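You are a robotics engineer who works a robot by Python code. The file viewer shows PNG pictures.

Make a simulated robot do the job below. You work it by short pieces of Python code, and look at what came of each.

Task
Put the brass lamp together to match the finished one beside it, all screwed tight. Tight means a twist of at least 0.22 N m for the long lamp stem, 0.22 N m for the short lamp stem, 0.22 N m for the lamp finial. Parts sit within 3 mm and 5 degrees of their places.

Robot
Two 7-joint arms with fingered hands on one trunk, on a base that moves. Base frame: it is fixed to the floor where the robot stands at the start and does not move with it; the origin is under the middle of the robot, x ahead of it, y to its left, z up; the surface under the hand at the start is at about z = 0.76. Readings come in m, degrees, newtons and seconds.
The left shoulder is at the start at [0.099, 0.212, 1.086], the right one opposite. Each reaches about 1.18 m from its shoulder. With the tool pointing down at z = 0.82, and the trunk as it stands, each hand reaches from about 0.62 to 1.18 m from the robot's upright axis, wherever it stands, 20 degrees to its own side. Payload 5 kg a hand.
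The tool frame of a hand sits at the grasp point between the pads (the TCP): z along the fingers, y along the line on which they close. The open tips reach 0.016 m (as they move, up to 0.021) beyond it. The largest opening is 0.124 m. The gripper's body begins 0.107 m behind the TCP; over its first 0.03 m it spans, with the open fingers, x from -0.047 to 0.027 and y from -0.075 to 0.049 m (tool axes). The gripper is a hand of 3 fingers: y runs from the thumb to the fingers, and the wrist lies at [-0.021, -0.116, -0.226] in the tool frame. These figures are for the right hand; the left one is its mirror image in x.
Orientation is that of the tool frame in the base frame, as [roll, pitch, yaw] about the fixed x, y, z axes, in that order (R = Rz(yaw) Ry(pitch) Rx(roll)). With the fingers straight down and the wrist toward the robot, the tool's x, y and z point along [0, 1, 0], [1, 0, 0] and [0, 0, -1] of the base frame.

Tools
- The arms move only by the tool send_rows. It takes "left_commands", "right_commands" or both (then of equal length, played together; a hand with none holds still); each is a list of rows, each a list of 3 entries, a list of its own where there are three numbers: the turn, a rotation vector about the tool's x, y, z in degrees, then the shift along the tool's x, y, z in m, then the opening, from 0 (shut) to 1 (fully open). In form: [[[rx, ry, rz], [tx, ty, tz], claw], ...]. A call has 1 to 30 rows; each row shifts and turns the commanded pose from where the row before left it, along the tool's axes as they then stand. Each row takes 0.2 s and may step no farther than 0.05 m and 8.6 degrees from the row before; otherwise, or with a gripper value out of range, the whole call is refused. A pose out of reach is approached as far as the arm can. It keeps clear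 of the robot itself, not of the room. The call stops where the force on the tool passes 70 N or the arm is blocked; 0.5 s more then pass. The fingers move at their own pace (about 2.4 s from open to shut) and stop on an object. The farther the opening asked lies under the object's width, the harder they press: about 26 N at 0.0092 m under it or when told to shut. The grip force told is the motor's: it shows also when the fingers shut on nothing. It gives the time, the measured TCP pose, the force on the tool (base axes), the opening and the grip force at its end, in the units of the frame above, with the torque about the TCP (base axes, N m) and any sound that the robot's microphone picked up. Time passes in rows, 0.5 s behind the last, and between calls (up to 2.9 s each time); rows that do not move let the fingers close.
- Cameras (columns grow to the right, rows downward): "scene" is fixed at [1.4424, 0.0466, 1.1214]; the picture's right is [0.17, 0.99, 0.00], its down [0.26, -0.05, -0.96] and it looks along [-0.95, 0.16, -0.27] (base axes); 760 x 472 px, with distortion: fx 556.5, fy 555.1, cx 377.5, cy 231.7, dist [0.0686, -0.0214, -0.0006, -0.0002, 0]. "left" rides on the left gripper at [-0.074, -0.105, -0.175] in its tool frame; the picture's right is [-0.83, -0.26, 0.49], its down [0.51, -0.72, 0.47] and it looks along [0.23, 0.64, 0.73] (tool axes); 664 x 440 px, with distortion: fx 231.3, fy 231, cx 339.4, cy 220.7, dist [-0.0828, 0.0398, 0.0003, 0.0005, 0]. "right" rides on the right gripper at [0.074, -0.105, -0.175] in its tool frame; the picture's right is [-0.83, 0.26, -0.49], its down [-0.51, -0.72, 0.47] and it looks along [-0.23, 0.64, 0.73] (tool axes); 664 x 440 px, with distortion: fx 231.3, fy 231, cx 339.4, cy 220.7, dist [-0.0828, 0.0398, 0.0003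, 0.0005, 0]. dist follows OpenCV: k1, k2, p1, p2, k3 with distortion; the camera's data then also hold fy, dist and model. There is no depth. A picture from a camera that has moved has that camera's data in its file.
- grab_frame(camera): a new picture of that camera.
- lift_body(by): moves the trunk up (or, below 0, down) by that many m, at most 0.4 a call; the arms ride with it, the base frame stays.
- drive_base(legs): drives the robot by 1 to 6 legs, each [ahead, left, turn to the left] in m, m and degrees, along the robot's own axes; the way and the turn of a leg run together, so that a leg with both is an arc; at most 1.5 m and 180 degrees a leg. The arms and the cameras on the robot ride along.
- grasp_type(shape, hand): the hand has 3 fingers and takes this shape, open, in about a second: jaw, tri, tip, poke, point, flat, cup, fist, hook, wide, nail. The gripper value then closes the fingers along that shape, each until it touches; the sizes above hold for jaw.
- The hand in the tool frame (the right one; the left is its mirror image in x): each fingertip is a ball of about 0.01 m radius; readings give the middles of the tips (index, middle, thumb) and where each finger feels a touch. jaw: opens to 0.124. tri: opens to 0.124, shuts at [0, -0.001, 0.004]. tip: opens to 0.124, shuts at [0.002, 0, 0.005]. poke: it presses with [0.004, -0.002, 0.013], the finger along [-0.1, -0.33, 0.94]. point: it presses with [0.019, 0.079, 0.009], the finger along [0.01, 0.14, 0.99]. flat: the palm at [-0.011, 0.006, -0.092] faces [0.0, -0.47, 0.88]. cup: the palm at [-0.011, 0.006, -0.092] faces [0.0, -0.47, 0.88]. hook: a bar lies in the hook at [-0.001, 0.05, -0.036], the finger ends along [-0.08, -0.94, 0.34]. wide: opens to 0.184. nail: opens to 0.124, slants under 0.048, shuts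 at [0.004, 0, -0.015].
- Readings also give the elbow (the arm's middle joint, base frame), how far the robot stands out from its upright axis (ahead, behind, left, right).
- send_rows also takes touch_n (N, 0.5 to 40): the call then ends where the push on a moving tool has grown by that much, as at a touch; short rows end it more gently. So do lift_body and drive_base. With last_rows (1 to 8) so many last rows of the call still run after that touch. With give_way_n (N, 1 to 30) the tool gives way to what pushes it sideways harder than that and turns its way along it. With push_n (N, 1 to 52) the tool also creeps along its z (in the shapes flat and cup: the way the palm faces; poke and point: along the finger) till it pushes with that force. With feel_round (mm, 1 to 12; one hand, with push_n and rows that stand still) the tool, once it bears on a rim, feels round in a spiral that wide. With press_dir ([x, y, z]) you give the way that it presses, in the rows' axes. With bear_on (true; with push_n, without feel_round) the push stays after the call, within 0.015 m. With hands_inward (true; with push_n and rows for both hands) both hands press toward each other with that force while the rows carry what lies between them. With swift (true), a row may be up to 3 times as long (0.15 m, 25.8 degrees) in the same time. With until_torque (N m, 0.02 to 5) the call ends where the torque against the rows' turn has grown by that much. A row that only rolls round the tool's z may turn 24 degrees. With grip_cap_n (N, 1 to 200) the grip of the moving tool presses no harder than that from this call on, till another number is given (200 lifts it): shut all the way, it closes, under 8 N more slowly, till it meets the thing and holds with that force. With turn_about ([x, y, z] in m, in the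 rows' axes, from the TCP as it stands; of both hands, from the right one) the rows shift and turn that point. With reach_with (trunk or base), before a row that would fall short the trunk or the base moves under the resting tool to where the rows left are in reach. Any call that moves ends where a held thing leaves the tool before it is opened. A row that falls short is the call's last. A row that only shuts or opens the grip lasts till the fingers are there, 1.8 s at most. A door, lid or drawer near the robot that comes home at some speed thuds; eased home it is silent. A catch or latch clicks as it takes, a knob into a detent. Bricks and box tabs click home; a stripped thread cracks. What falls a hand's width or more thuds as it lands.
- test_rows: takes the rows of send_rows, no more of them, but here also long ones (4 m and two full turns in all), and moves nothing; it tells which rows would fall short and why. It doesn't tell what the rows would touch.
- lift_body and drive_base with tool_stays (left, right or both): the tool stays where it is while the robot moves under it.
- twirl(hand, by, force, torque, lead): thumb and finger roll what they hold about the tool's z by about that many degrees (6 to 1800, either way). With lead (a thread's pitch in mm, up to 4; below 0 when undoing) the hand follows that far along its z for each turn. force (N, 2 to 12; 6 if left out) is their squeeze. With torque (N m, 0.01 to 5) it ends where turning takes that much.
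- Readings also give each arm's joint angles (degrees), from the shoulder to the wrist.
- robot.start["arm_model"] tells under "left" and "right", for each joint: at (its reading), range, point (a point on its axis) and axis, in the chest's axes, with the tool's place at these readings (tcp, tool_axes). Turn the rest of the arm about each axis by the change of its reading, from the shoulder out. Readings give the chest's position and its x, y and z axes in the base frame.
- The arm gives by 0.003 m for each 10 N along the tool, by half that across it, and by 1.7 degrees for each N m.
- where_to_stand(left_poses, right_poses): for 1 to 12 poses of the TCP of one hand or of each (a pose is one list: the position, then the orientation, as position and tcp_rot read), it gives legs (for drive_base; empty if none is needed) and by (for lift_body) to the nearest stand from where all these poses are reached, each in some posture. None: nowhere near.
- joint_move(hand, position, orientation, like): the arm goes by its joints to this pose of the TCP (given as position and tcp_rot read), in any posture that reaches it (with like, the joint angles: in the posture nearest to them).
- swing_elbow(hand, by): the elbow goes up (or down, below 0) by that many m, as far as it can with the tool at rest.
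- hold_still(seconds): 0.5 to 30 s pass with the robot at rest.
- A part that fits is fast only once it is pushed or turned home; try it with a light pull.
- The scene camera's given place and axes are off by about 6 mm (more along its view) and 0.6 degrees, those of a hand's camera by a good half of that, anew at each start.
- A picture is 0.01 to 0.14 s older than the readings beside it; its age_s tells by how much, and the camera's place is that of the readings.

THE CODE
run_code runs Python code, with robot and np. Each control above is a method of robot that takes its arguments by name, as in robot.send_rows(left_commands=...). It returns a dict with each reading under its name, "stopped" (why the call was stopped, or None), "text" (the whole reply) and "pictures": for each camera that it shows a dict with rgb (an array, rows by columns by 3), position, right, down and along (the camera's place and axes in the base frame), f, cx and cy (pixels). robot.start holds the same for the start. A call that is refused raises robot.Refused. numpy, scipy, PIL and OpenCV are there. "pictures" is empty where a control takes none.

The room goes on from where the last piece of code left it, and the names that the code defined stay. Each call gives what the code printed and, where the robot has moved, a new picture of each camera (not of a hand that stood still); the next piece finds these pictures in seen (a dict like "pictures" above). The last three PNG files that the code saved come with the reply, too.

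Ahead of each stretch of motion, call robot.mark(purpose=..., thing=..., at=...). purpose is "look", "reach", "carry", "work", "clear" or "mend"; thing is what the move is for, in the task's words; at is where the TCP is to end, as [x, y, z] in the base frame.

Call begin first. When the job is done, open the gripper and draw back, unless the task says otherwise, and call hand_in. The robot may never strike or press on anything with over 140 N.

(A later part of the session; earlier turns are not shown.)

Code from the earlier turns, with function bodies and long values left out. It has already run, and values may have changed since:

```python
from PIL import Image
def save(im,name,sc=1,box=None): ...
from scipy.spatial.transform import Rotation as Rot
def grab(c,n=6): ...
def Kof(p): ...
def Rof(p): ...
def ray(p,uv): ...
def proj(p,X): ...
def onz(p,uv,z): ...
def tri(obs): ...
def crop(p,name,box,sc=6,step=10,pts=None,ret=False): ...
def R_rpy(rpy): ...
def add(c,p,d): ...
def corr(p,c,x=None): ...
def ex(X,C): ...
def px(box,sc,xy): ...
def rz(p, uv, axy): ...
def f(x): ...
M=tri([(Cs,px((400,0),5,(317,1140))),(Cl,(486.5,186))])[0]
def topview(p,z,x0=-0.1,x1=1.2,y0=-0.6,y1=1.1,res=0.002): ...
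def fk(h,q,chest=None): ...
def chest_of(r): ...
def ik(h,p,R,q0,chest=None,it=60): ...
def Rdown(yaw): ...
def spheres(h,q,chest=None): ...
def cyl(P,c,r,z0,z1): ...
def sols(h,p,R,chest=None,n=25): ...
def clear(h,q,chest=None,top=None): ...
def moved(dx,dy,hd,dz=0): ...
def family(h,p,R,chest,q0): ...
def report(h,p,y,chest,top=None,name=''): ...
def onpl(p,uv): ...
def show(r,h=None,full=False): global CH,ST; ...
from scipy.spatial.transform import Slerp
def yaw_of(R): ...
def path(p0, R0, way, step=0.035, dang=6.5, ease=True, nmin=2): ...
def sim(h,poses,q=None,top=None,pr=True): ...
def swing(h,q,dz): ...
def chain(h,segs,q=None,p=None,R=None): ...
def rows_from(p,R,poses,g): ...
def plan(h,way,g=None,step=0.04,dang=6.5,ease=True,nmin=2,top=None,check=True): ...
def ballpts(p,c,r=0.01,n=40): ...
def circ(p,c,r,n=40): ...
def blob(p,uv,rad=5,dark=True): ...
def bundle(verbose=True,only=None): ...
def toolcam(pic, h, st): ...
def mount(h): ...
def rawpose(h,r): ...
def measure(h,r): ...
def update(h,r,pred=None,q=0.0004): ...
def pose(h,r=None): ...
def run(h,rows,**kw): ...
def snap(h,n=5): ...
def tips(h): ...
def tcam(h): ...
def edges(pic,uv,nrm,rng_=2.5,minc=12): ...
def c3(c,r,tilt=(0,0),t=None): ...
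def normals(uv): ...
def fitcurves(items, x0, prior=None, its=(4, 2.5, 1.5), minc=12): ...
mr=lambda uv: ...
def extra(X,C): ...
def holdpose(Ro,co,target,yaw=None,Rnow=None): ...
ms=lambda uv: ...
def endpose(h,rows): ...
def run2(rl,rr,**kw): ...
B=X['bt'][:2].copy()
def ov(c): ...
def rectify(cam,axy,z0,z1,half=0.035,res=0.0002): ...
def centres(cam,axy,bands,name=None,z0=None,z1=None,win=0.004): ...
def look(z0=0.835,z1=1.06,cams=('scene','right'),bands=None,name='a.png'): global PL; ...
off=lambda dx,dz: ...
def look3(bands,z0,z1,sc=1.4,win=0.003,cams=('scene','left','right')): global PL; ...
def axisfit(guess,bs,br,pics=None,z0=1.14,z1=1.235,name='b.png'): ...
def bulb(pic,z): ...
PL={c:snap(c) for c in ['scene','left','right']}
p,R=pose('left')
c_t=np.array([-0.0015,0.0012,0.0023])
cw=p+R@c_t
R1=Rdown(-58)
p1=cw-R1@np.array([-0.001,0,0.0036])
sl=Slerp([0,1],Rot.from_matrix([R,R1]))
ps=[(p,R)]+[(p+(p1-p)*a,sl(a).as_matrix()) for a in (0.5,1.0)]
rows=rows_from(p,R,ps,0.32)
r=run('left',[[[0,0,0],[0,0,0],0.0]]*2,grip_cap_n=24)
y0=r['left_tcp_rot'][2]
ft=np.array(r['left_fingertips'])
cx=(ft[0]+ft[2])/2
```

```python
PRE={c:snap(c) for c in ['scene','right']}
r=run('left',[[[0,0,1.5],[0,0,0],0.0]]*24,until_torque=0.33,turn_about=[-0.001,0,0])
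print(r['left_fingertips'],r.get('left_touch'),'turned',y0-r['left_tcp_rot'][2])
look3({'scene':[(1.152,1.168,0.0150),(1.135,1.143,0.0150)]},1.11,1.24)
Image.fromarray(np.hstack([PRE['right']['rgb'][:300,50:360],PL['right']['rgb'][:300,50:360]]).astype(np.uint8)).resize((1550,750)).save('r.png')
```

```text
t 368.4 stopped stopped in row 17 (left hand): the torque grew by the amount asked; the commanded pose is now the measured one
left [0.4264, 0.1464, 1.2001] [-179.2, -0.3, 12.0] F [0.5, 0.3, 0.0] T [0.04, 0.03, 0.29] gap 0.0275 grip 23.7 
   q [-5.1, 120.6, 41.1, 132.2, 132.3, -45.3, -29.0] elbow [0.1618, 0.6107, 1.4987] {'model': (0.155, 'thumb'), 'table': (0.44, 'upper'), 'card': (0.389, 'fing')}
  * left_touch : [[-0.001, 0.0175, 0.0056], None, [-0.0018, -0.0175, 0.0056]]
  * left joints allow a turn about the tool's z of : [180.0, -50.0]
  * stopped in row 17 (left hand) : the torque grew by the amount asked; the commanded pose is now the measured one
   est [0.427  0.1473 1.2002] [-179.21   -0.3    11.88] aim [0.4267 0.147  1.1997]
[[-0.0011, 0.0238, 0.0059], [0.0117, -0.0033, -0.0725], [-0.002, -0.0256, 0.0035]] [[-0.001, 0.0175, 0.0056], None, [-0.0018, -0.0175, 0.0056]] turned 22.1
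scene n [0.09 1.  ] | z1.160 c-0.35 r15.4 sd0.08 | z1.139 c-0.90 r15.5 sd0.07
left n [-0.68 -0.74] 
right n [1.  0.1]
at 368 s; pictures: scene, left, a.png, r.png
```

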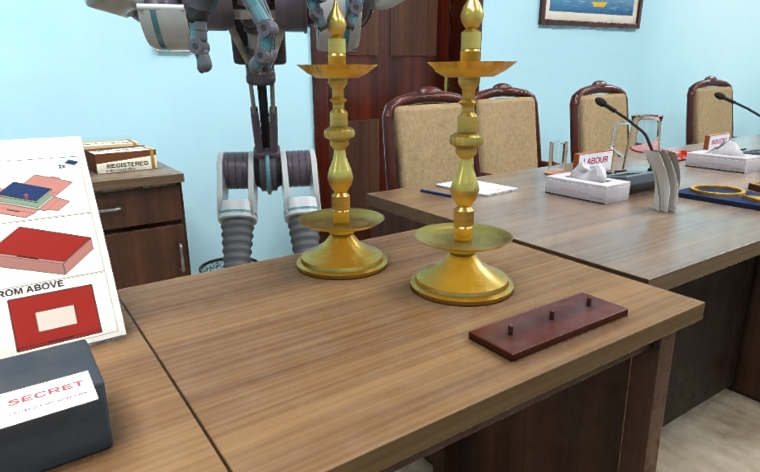

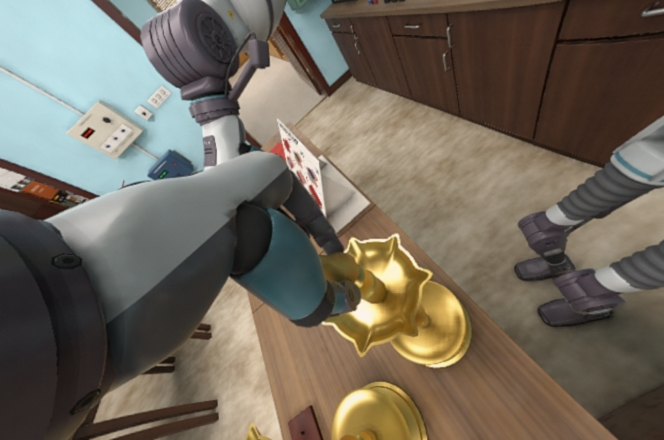

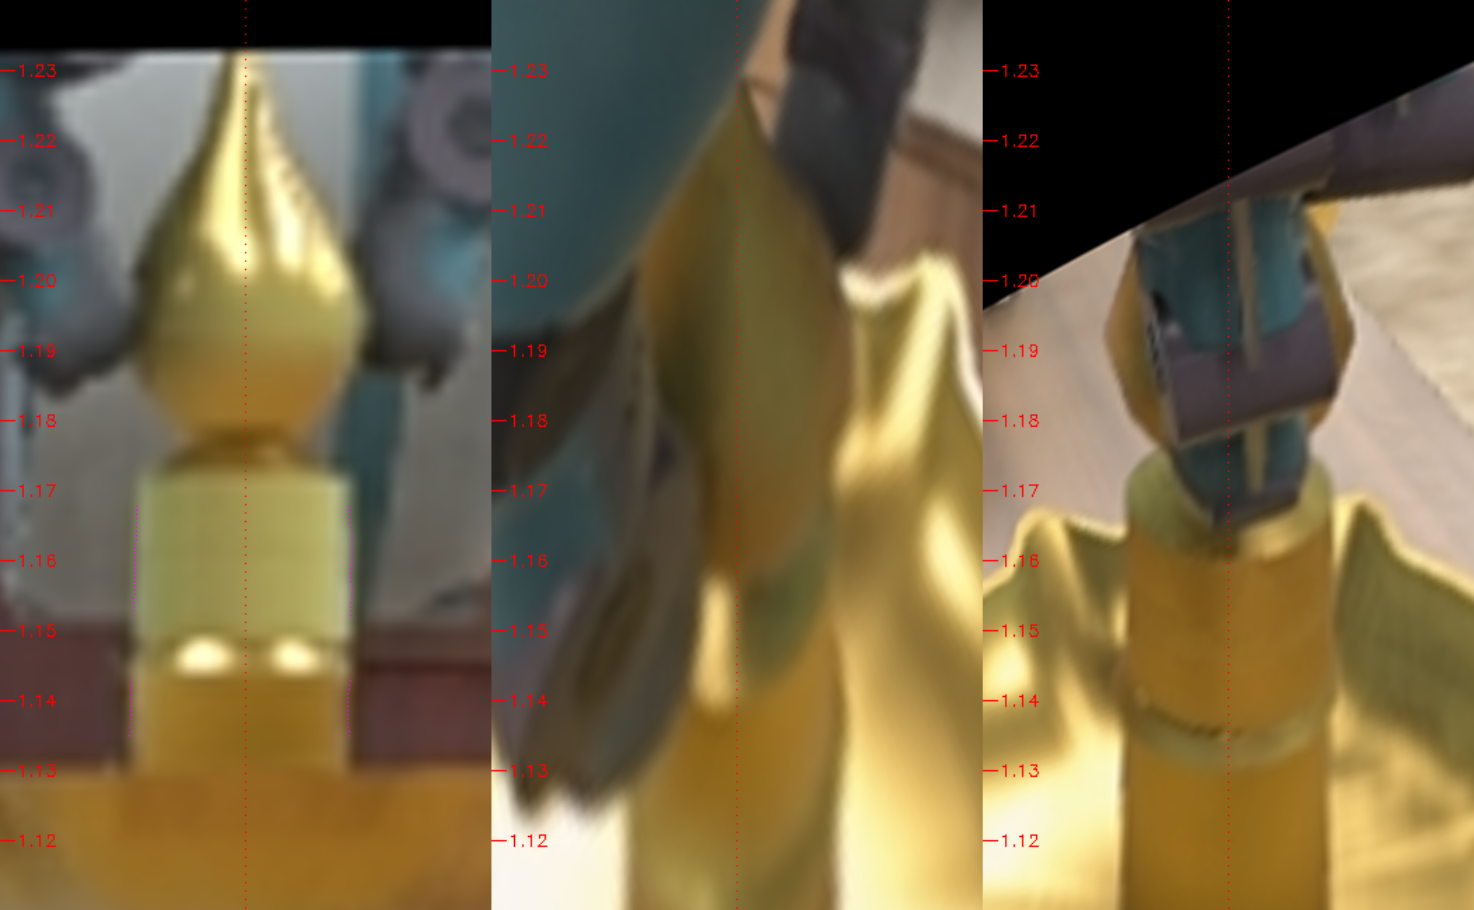

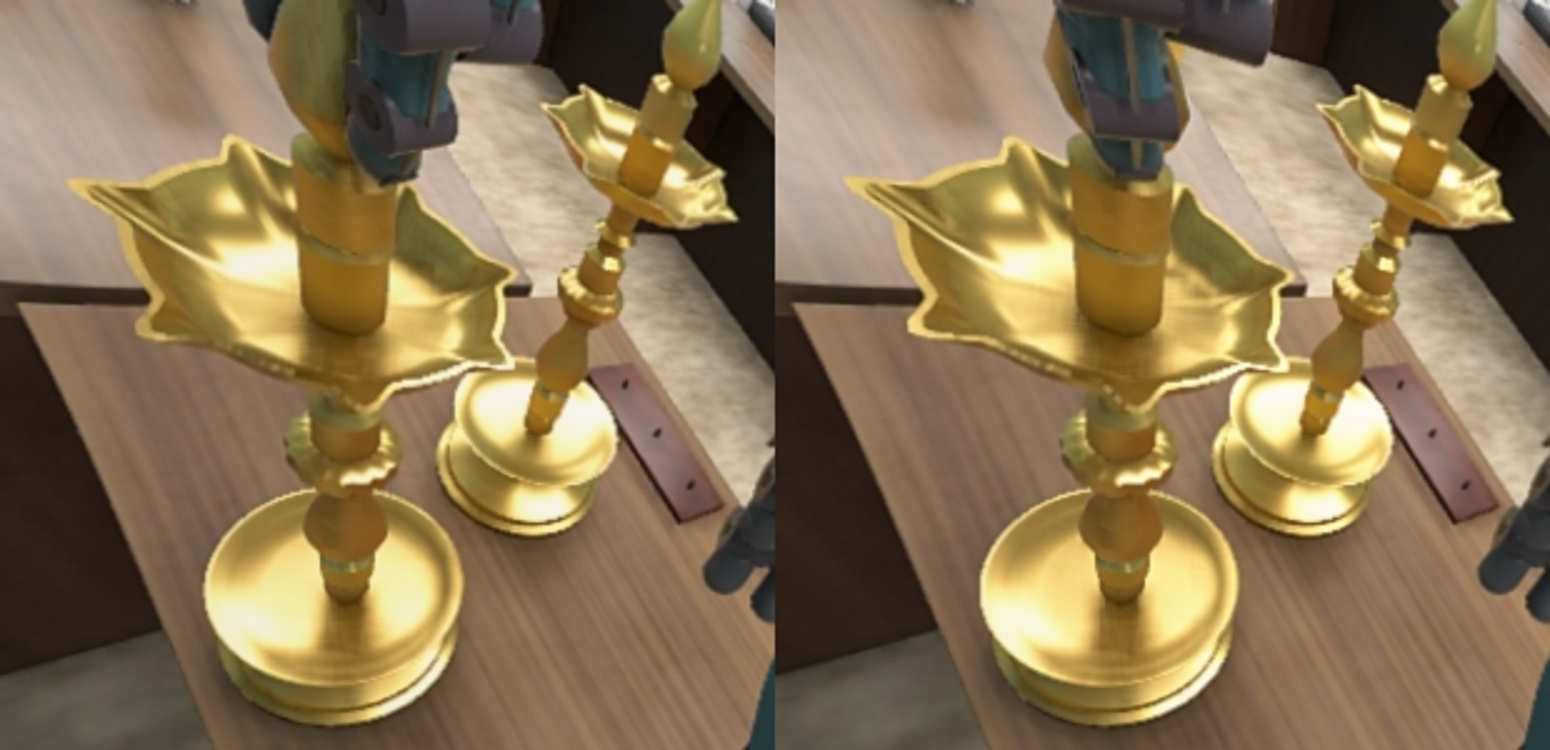

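```python
cs=corr(snap('scene',9),'scene')
a=centres(cs,B,[(1.152,1.168,0.015),(1.135,1.143,0.015)],'B',0.85,1.24)[0]
b=centres(cs,M[:2],[(1.152,1.168,0.015),(1.135,1.143,0.015)],'M',0.85,1.24)[0]
im=np.hstack([a,b]);h=im.shape[0]//2
Image.fromarray(np.hstack([im[:h],im[h:2*h]])).save('c.png')
p,R=pose('left');y=yaw_of(R);print(p,y)
rows=plan('left',[(p+[0,0,0.065],y+6),((0.41,0.23,1.285),-62),((0.39,0.36,1.27),-45)],g=0.7)
for x in rows:print(x)
```

```text
B n [0.09 1.  ] | z1.160 c-0.36 r15.4 sd0.08 | z1.139 c-0.90 r15.5 sd0.06
M n [0.32 0.95] | z1.160 c-0.95 r15.6 sd0.11 | z1.139 c-1.09 r15.7 sd0.06
[0.427  0.1473 1.2002] -78.11940310282723
left bad 0 q [ 29.  82.  33. 131. 111. -87.   0.] elbow [0.05 0.69 1.24] margin (12, 4) {'model': (0.116, 'fing'), 'table': (0.398, 'upper'), 'card': (0.4, 'fing')}
10 rows; every row is in reach
[[-0.1791, -0.0795, -1.3973], [0.000104, -0.000271, -0.019741], 0.7]
[[-0.398, -0.1767, -3.1051], [0.000148, -0.000373, -0.035657], 0.7]
[[-0.1907, -0.0887, -3.5274], [0.000456, -0.006121, -0.015905], 0.7]
[[-0.0, 0.0, -3.9218], [0.00481, -0.034722, -0.009483], 0.7]
[[-0.0, 0.0, -3.9218], [0.00898, -0.040215, -0.003983], 0.7]
[[-0.0, 0.0, -4.2932], [0.010181, -0.031545, 0.000302], 0.7]
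[[0.0, 0.0, -4.3183], [0.012914, -0.030688, 0.001798], 0.7]
[[-0.0, 0.0, -4.3183], [0.015682, -0.029608, 0.00449], 0.7]
[[0.0, 0.0, -3.0228], [0.012839, -0.019788, 0.005394], 0.7]
[[-0.0, 0.0, -1.2955], [0.006032, -0.008157, 0.003], 0.7]
at 368 s; pictures: scene, c.png
```

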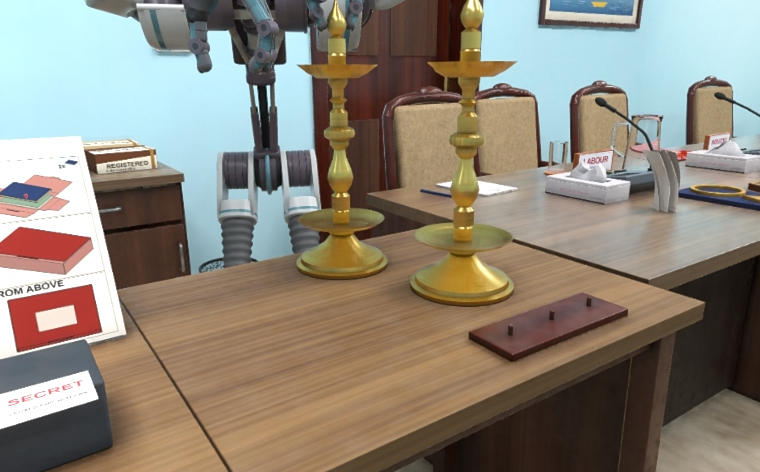

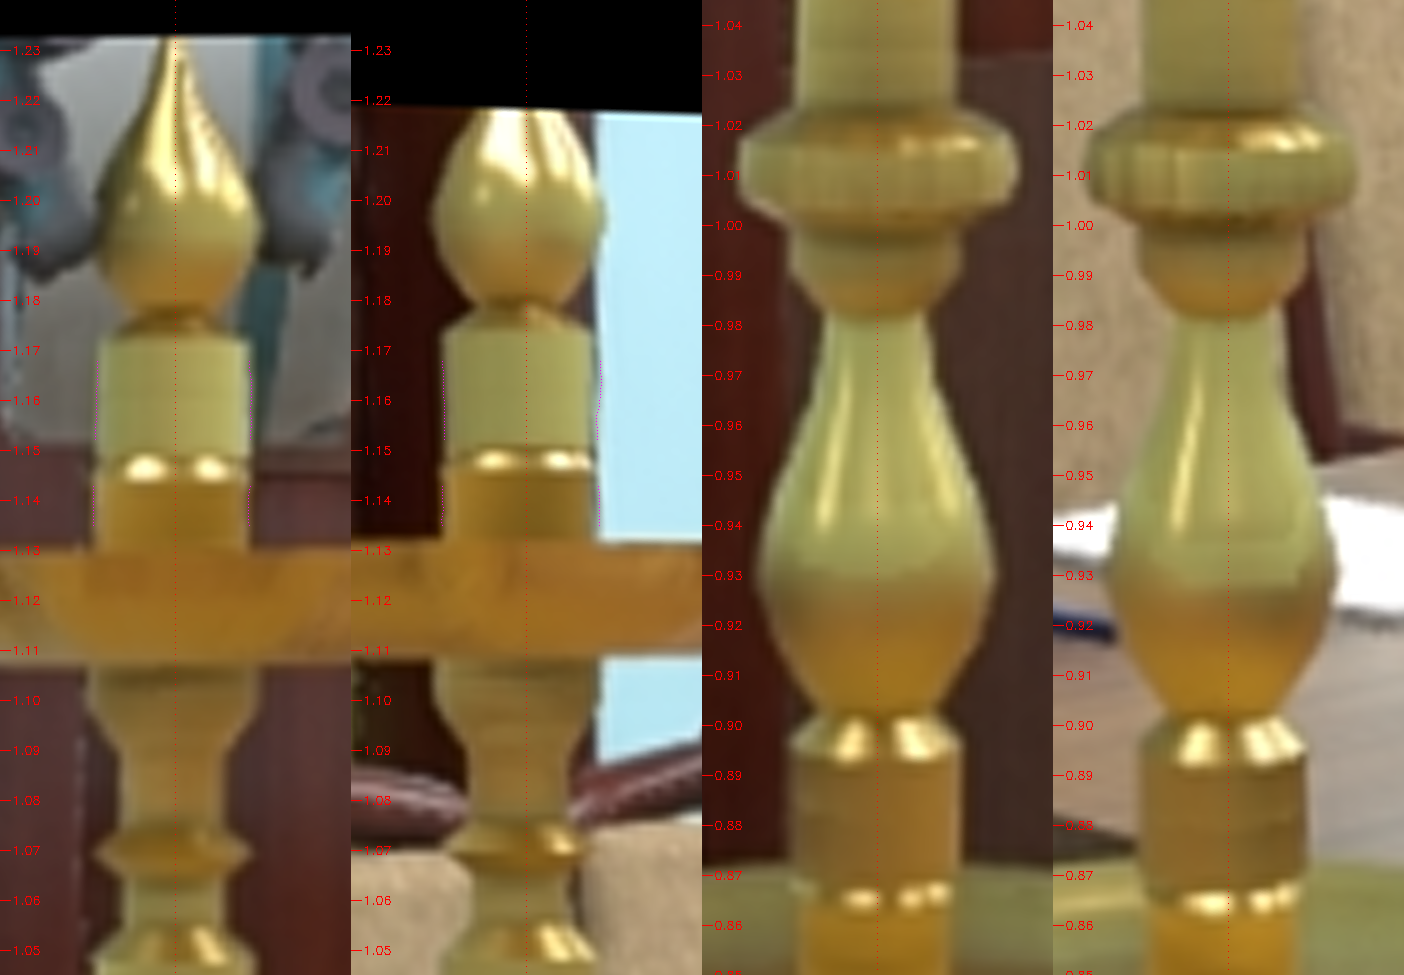

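```python
robot.mark(purpose='clear',thing='lamp finial',at=[0.39,0.36,1.28])
p,R=pose('left');y=yaw_of(R)
rows=plan('left',[(p+[0,0,0.07],y+6),((0.41,0.23,1.29),-62),((0.385,0.36,1.28),-45)],g=0.7)
n=len(rows)
for i,x in enumerate(rows): x[2]=float(min(1.0,0.45+0.07*i))
rows=[[[0,0,0],[0,0,0],0.42]]+rows
print(robot.test_rows(left_commands=rows)['text'].split('\n')[0])
r=run('left',rows)
print(r['text'])
```

```text
left bad 0 q [ 30.  83.  33. 130. 112. -88.   1.] elbow [0.05 0.69 1.24] margin (12, 4) {'model': (0.125, 'fing'), 'table': (0.403, 'upper'), 'card': (0.4, 'fing')}
10 rows; every row is in reach
every row is in reach
t 372.1 stopped None
left [0.3872, 0.3605, 1.2783] [179.7, 0.2, 44.6] F [-0.2, -0.1, -0.9] T [0.0, -0.01, 0.02] gap 0.1104 grip 0.0 
   q [27.3, 83.1, 35.5, 130.1, 112.7, -86.6, -0.1] elbow [0.0457, 0.6896, 1.246] {'model': (0.123, 'fing'), 'table': (0.406, 'upper'), 'card': (0.624, 'fing')}
  * left joints allow a turn about the tool's z of : [170.0, -180.0]
   est [0.387  0.3604 1.2795] [179.75   0.17  44.72] aim [0.385 0.36  1.28 ]
time_s: 372.1
left_position: [0.3872, 0.3605, 1.2783]
left_tcp_rot: [179.7, 0.2, 44.6]
left_contact_force: [-0.2, -0.1, -0.9]
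left_wrist_torque: [0.0, -0.01, 0.02]
left_finger_gap: 0.1104
left_gripper_force: 0.0
left_shape: tip
left_fingertips: [[0.0005, 0.0636, 0.005], [0.0129, -0.0054, -0.057], [0.0001, -0.0645, 0.0044]]
left_joint angles: [27.3, 83.1, 35.5, 130.1, 112.7, -86.6, -0.1]
left_elbow: [0.0457, 0.6896, 1.246]
right_position: [0.5605, -0.0199, 1.1304]
right_tcp_rot: [179.9, 0.0, 150.1]
right_contact_force: [-0.4, 0.5, -0.1]
right_wrist_torque: [-0.05, 0.0, 0.02]
right_finger_gap: 0.0713
right_gripper_force: 0.1
right_shape: tri
right_fingertips: [[0.0117, 0.0471, 0.0055], [-0.0128, 0.0458, 0.0052], [0.0002, -0.0478, 0.0021]]
right_joint angles: [129.8, 47.3, -99.4, 120.1, -87.9, 50.7, -165.0]
right_elbow: [0.347, -0.5381, 1.376]
left joints allow a turn about the tool's z of: [170.0, -180.0]
trunk travel left (down, up): [-0.471, 0.092]
robot x, y, heading: [-0.0483, -0.0049, 0.2]
stands out: [0.675, 0.26, 0.774, 0.621]
chest position: [-0.0061, 0.0003, 1.2884]
chest axes: [[0.9178, 0.0, -0.3971], [0.0, 1.0, 0.0], [0.3971, 0.0, 0.9178]]
at 373 s; pictures: scene, left
```

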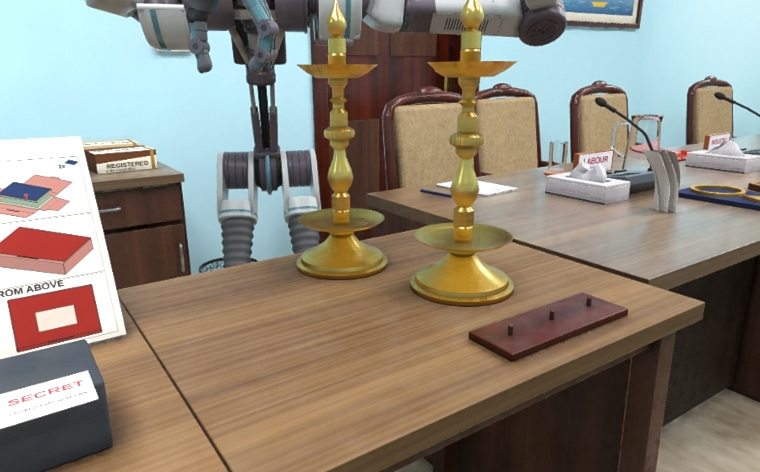

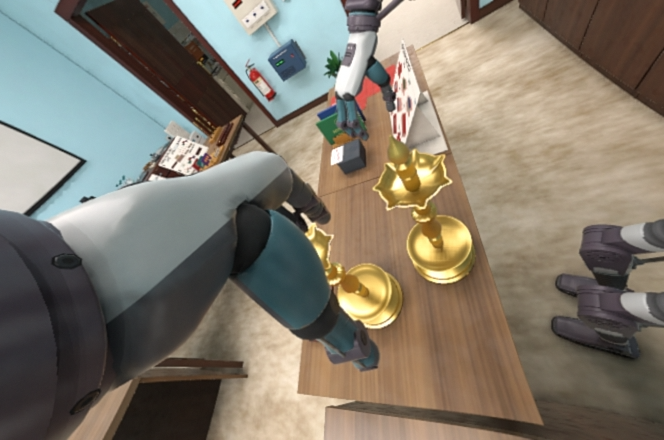

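```python
PL={c:snap(c) for c in ['scene','left','right']}
s0=robot.start['pictures']['scene']['rgb'].astype(np.uint8);s1=PL['scene']['rgb'].astype(np.uint8)
d=np.clip(np.abs(s0.astype(float)-s1).max(2)*3,0,255).astype(np.uint8)
Image.fromarray(np.vstack([np.hstack([s0,s1]),np.hstack([np.dstack([d]*3),(s0//2+s1//2)])])).save('s.png')
Image.fromarray(PL['right']['rgb'].astype(np.uint8)[:320,40:400]).resize((1260,1120),Image.LANCZOS).save('r.png')
Image.fromarray(PL['left']['rgb'].astype(np.uint8)[110:350,280:520]).resize((960,960),Image.LANCZOS).save('l.png')
```

```text
at 379 s; pictures: s.png, r.png, l.png
```

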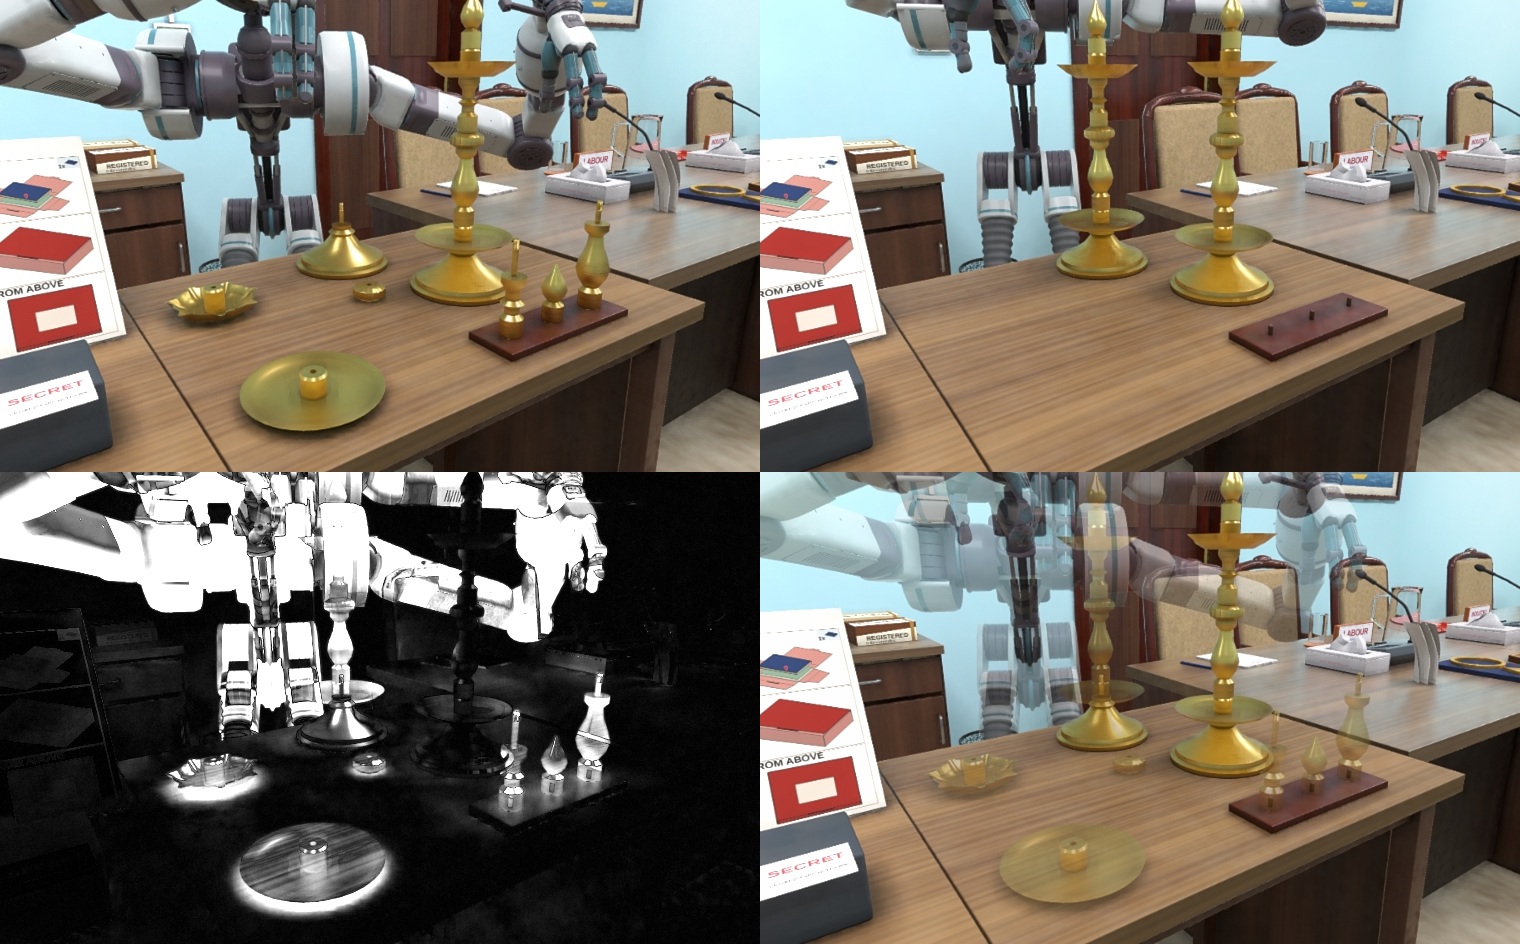

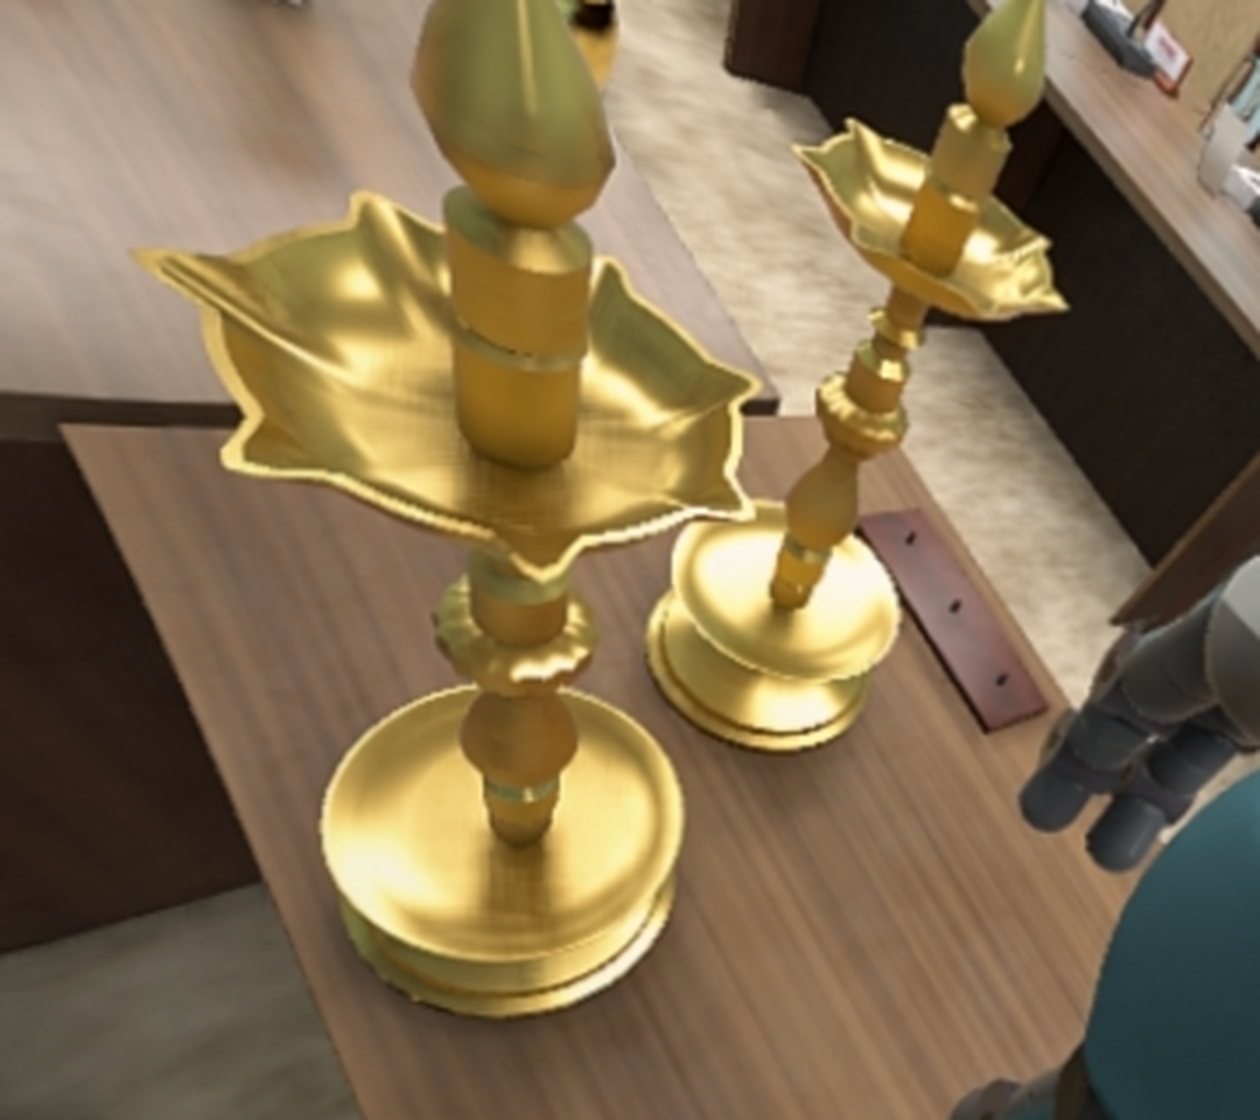

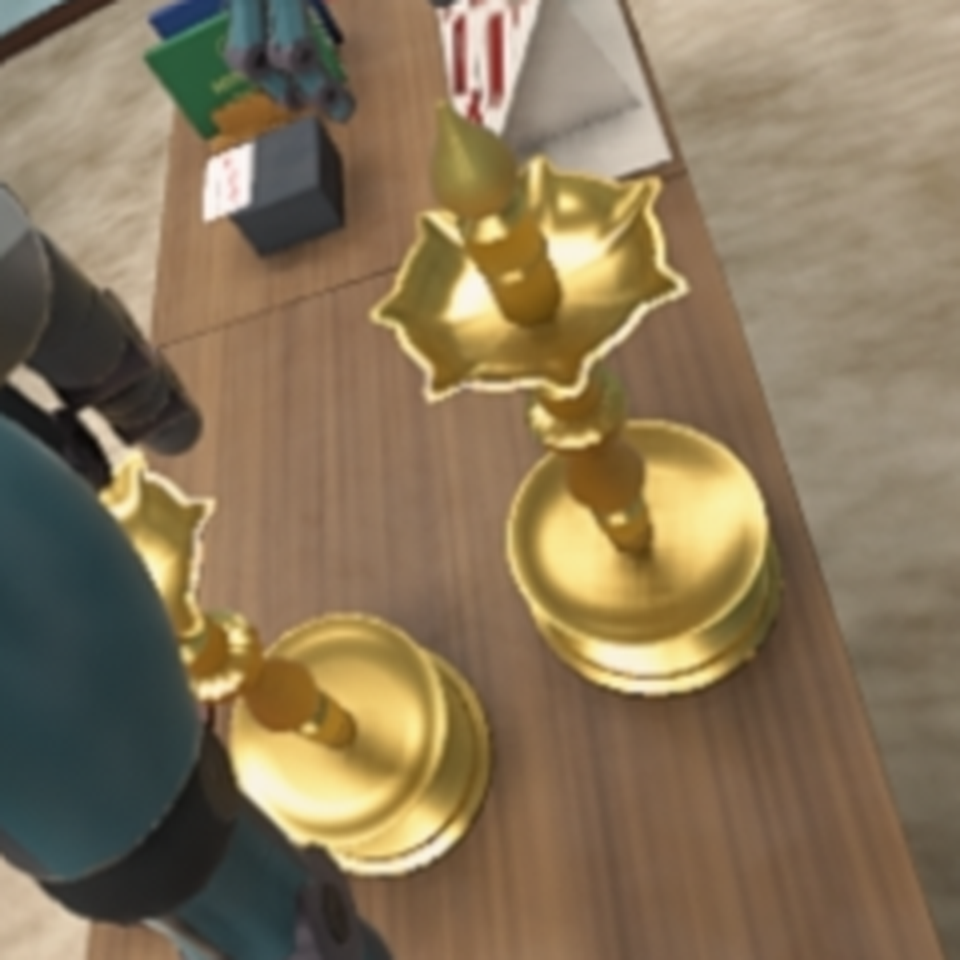

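Request:
hand_in()

```text
Handed in.
```

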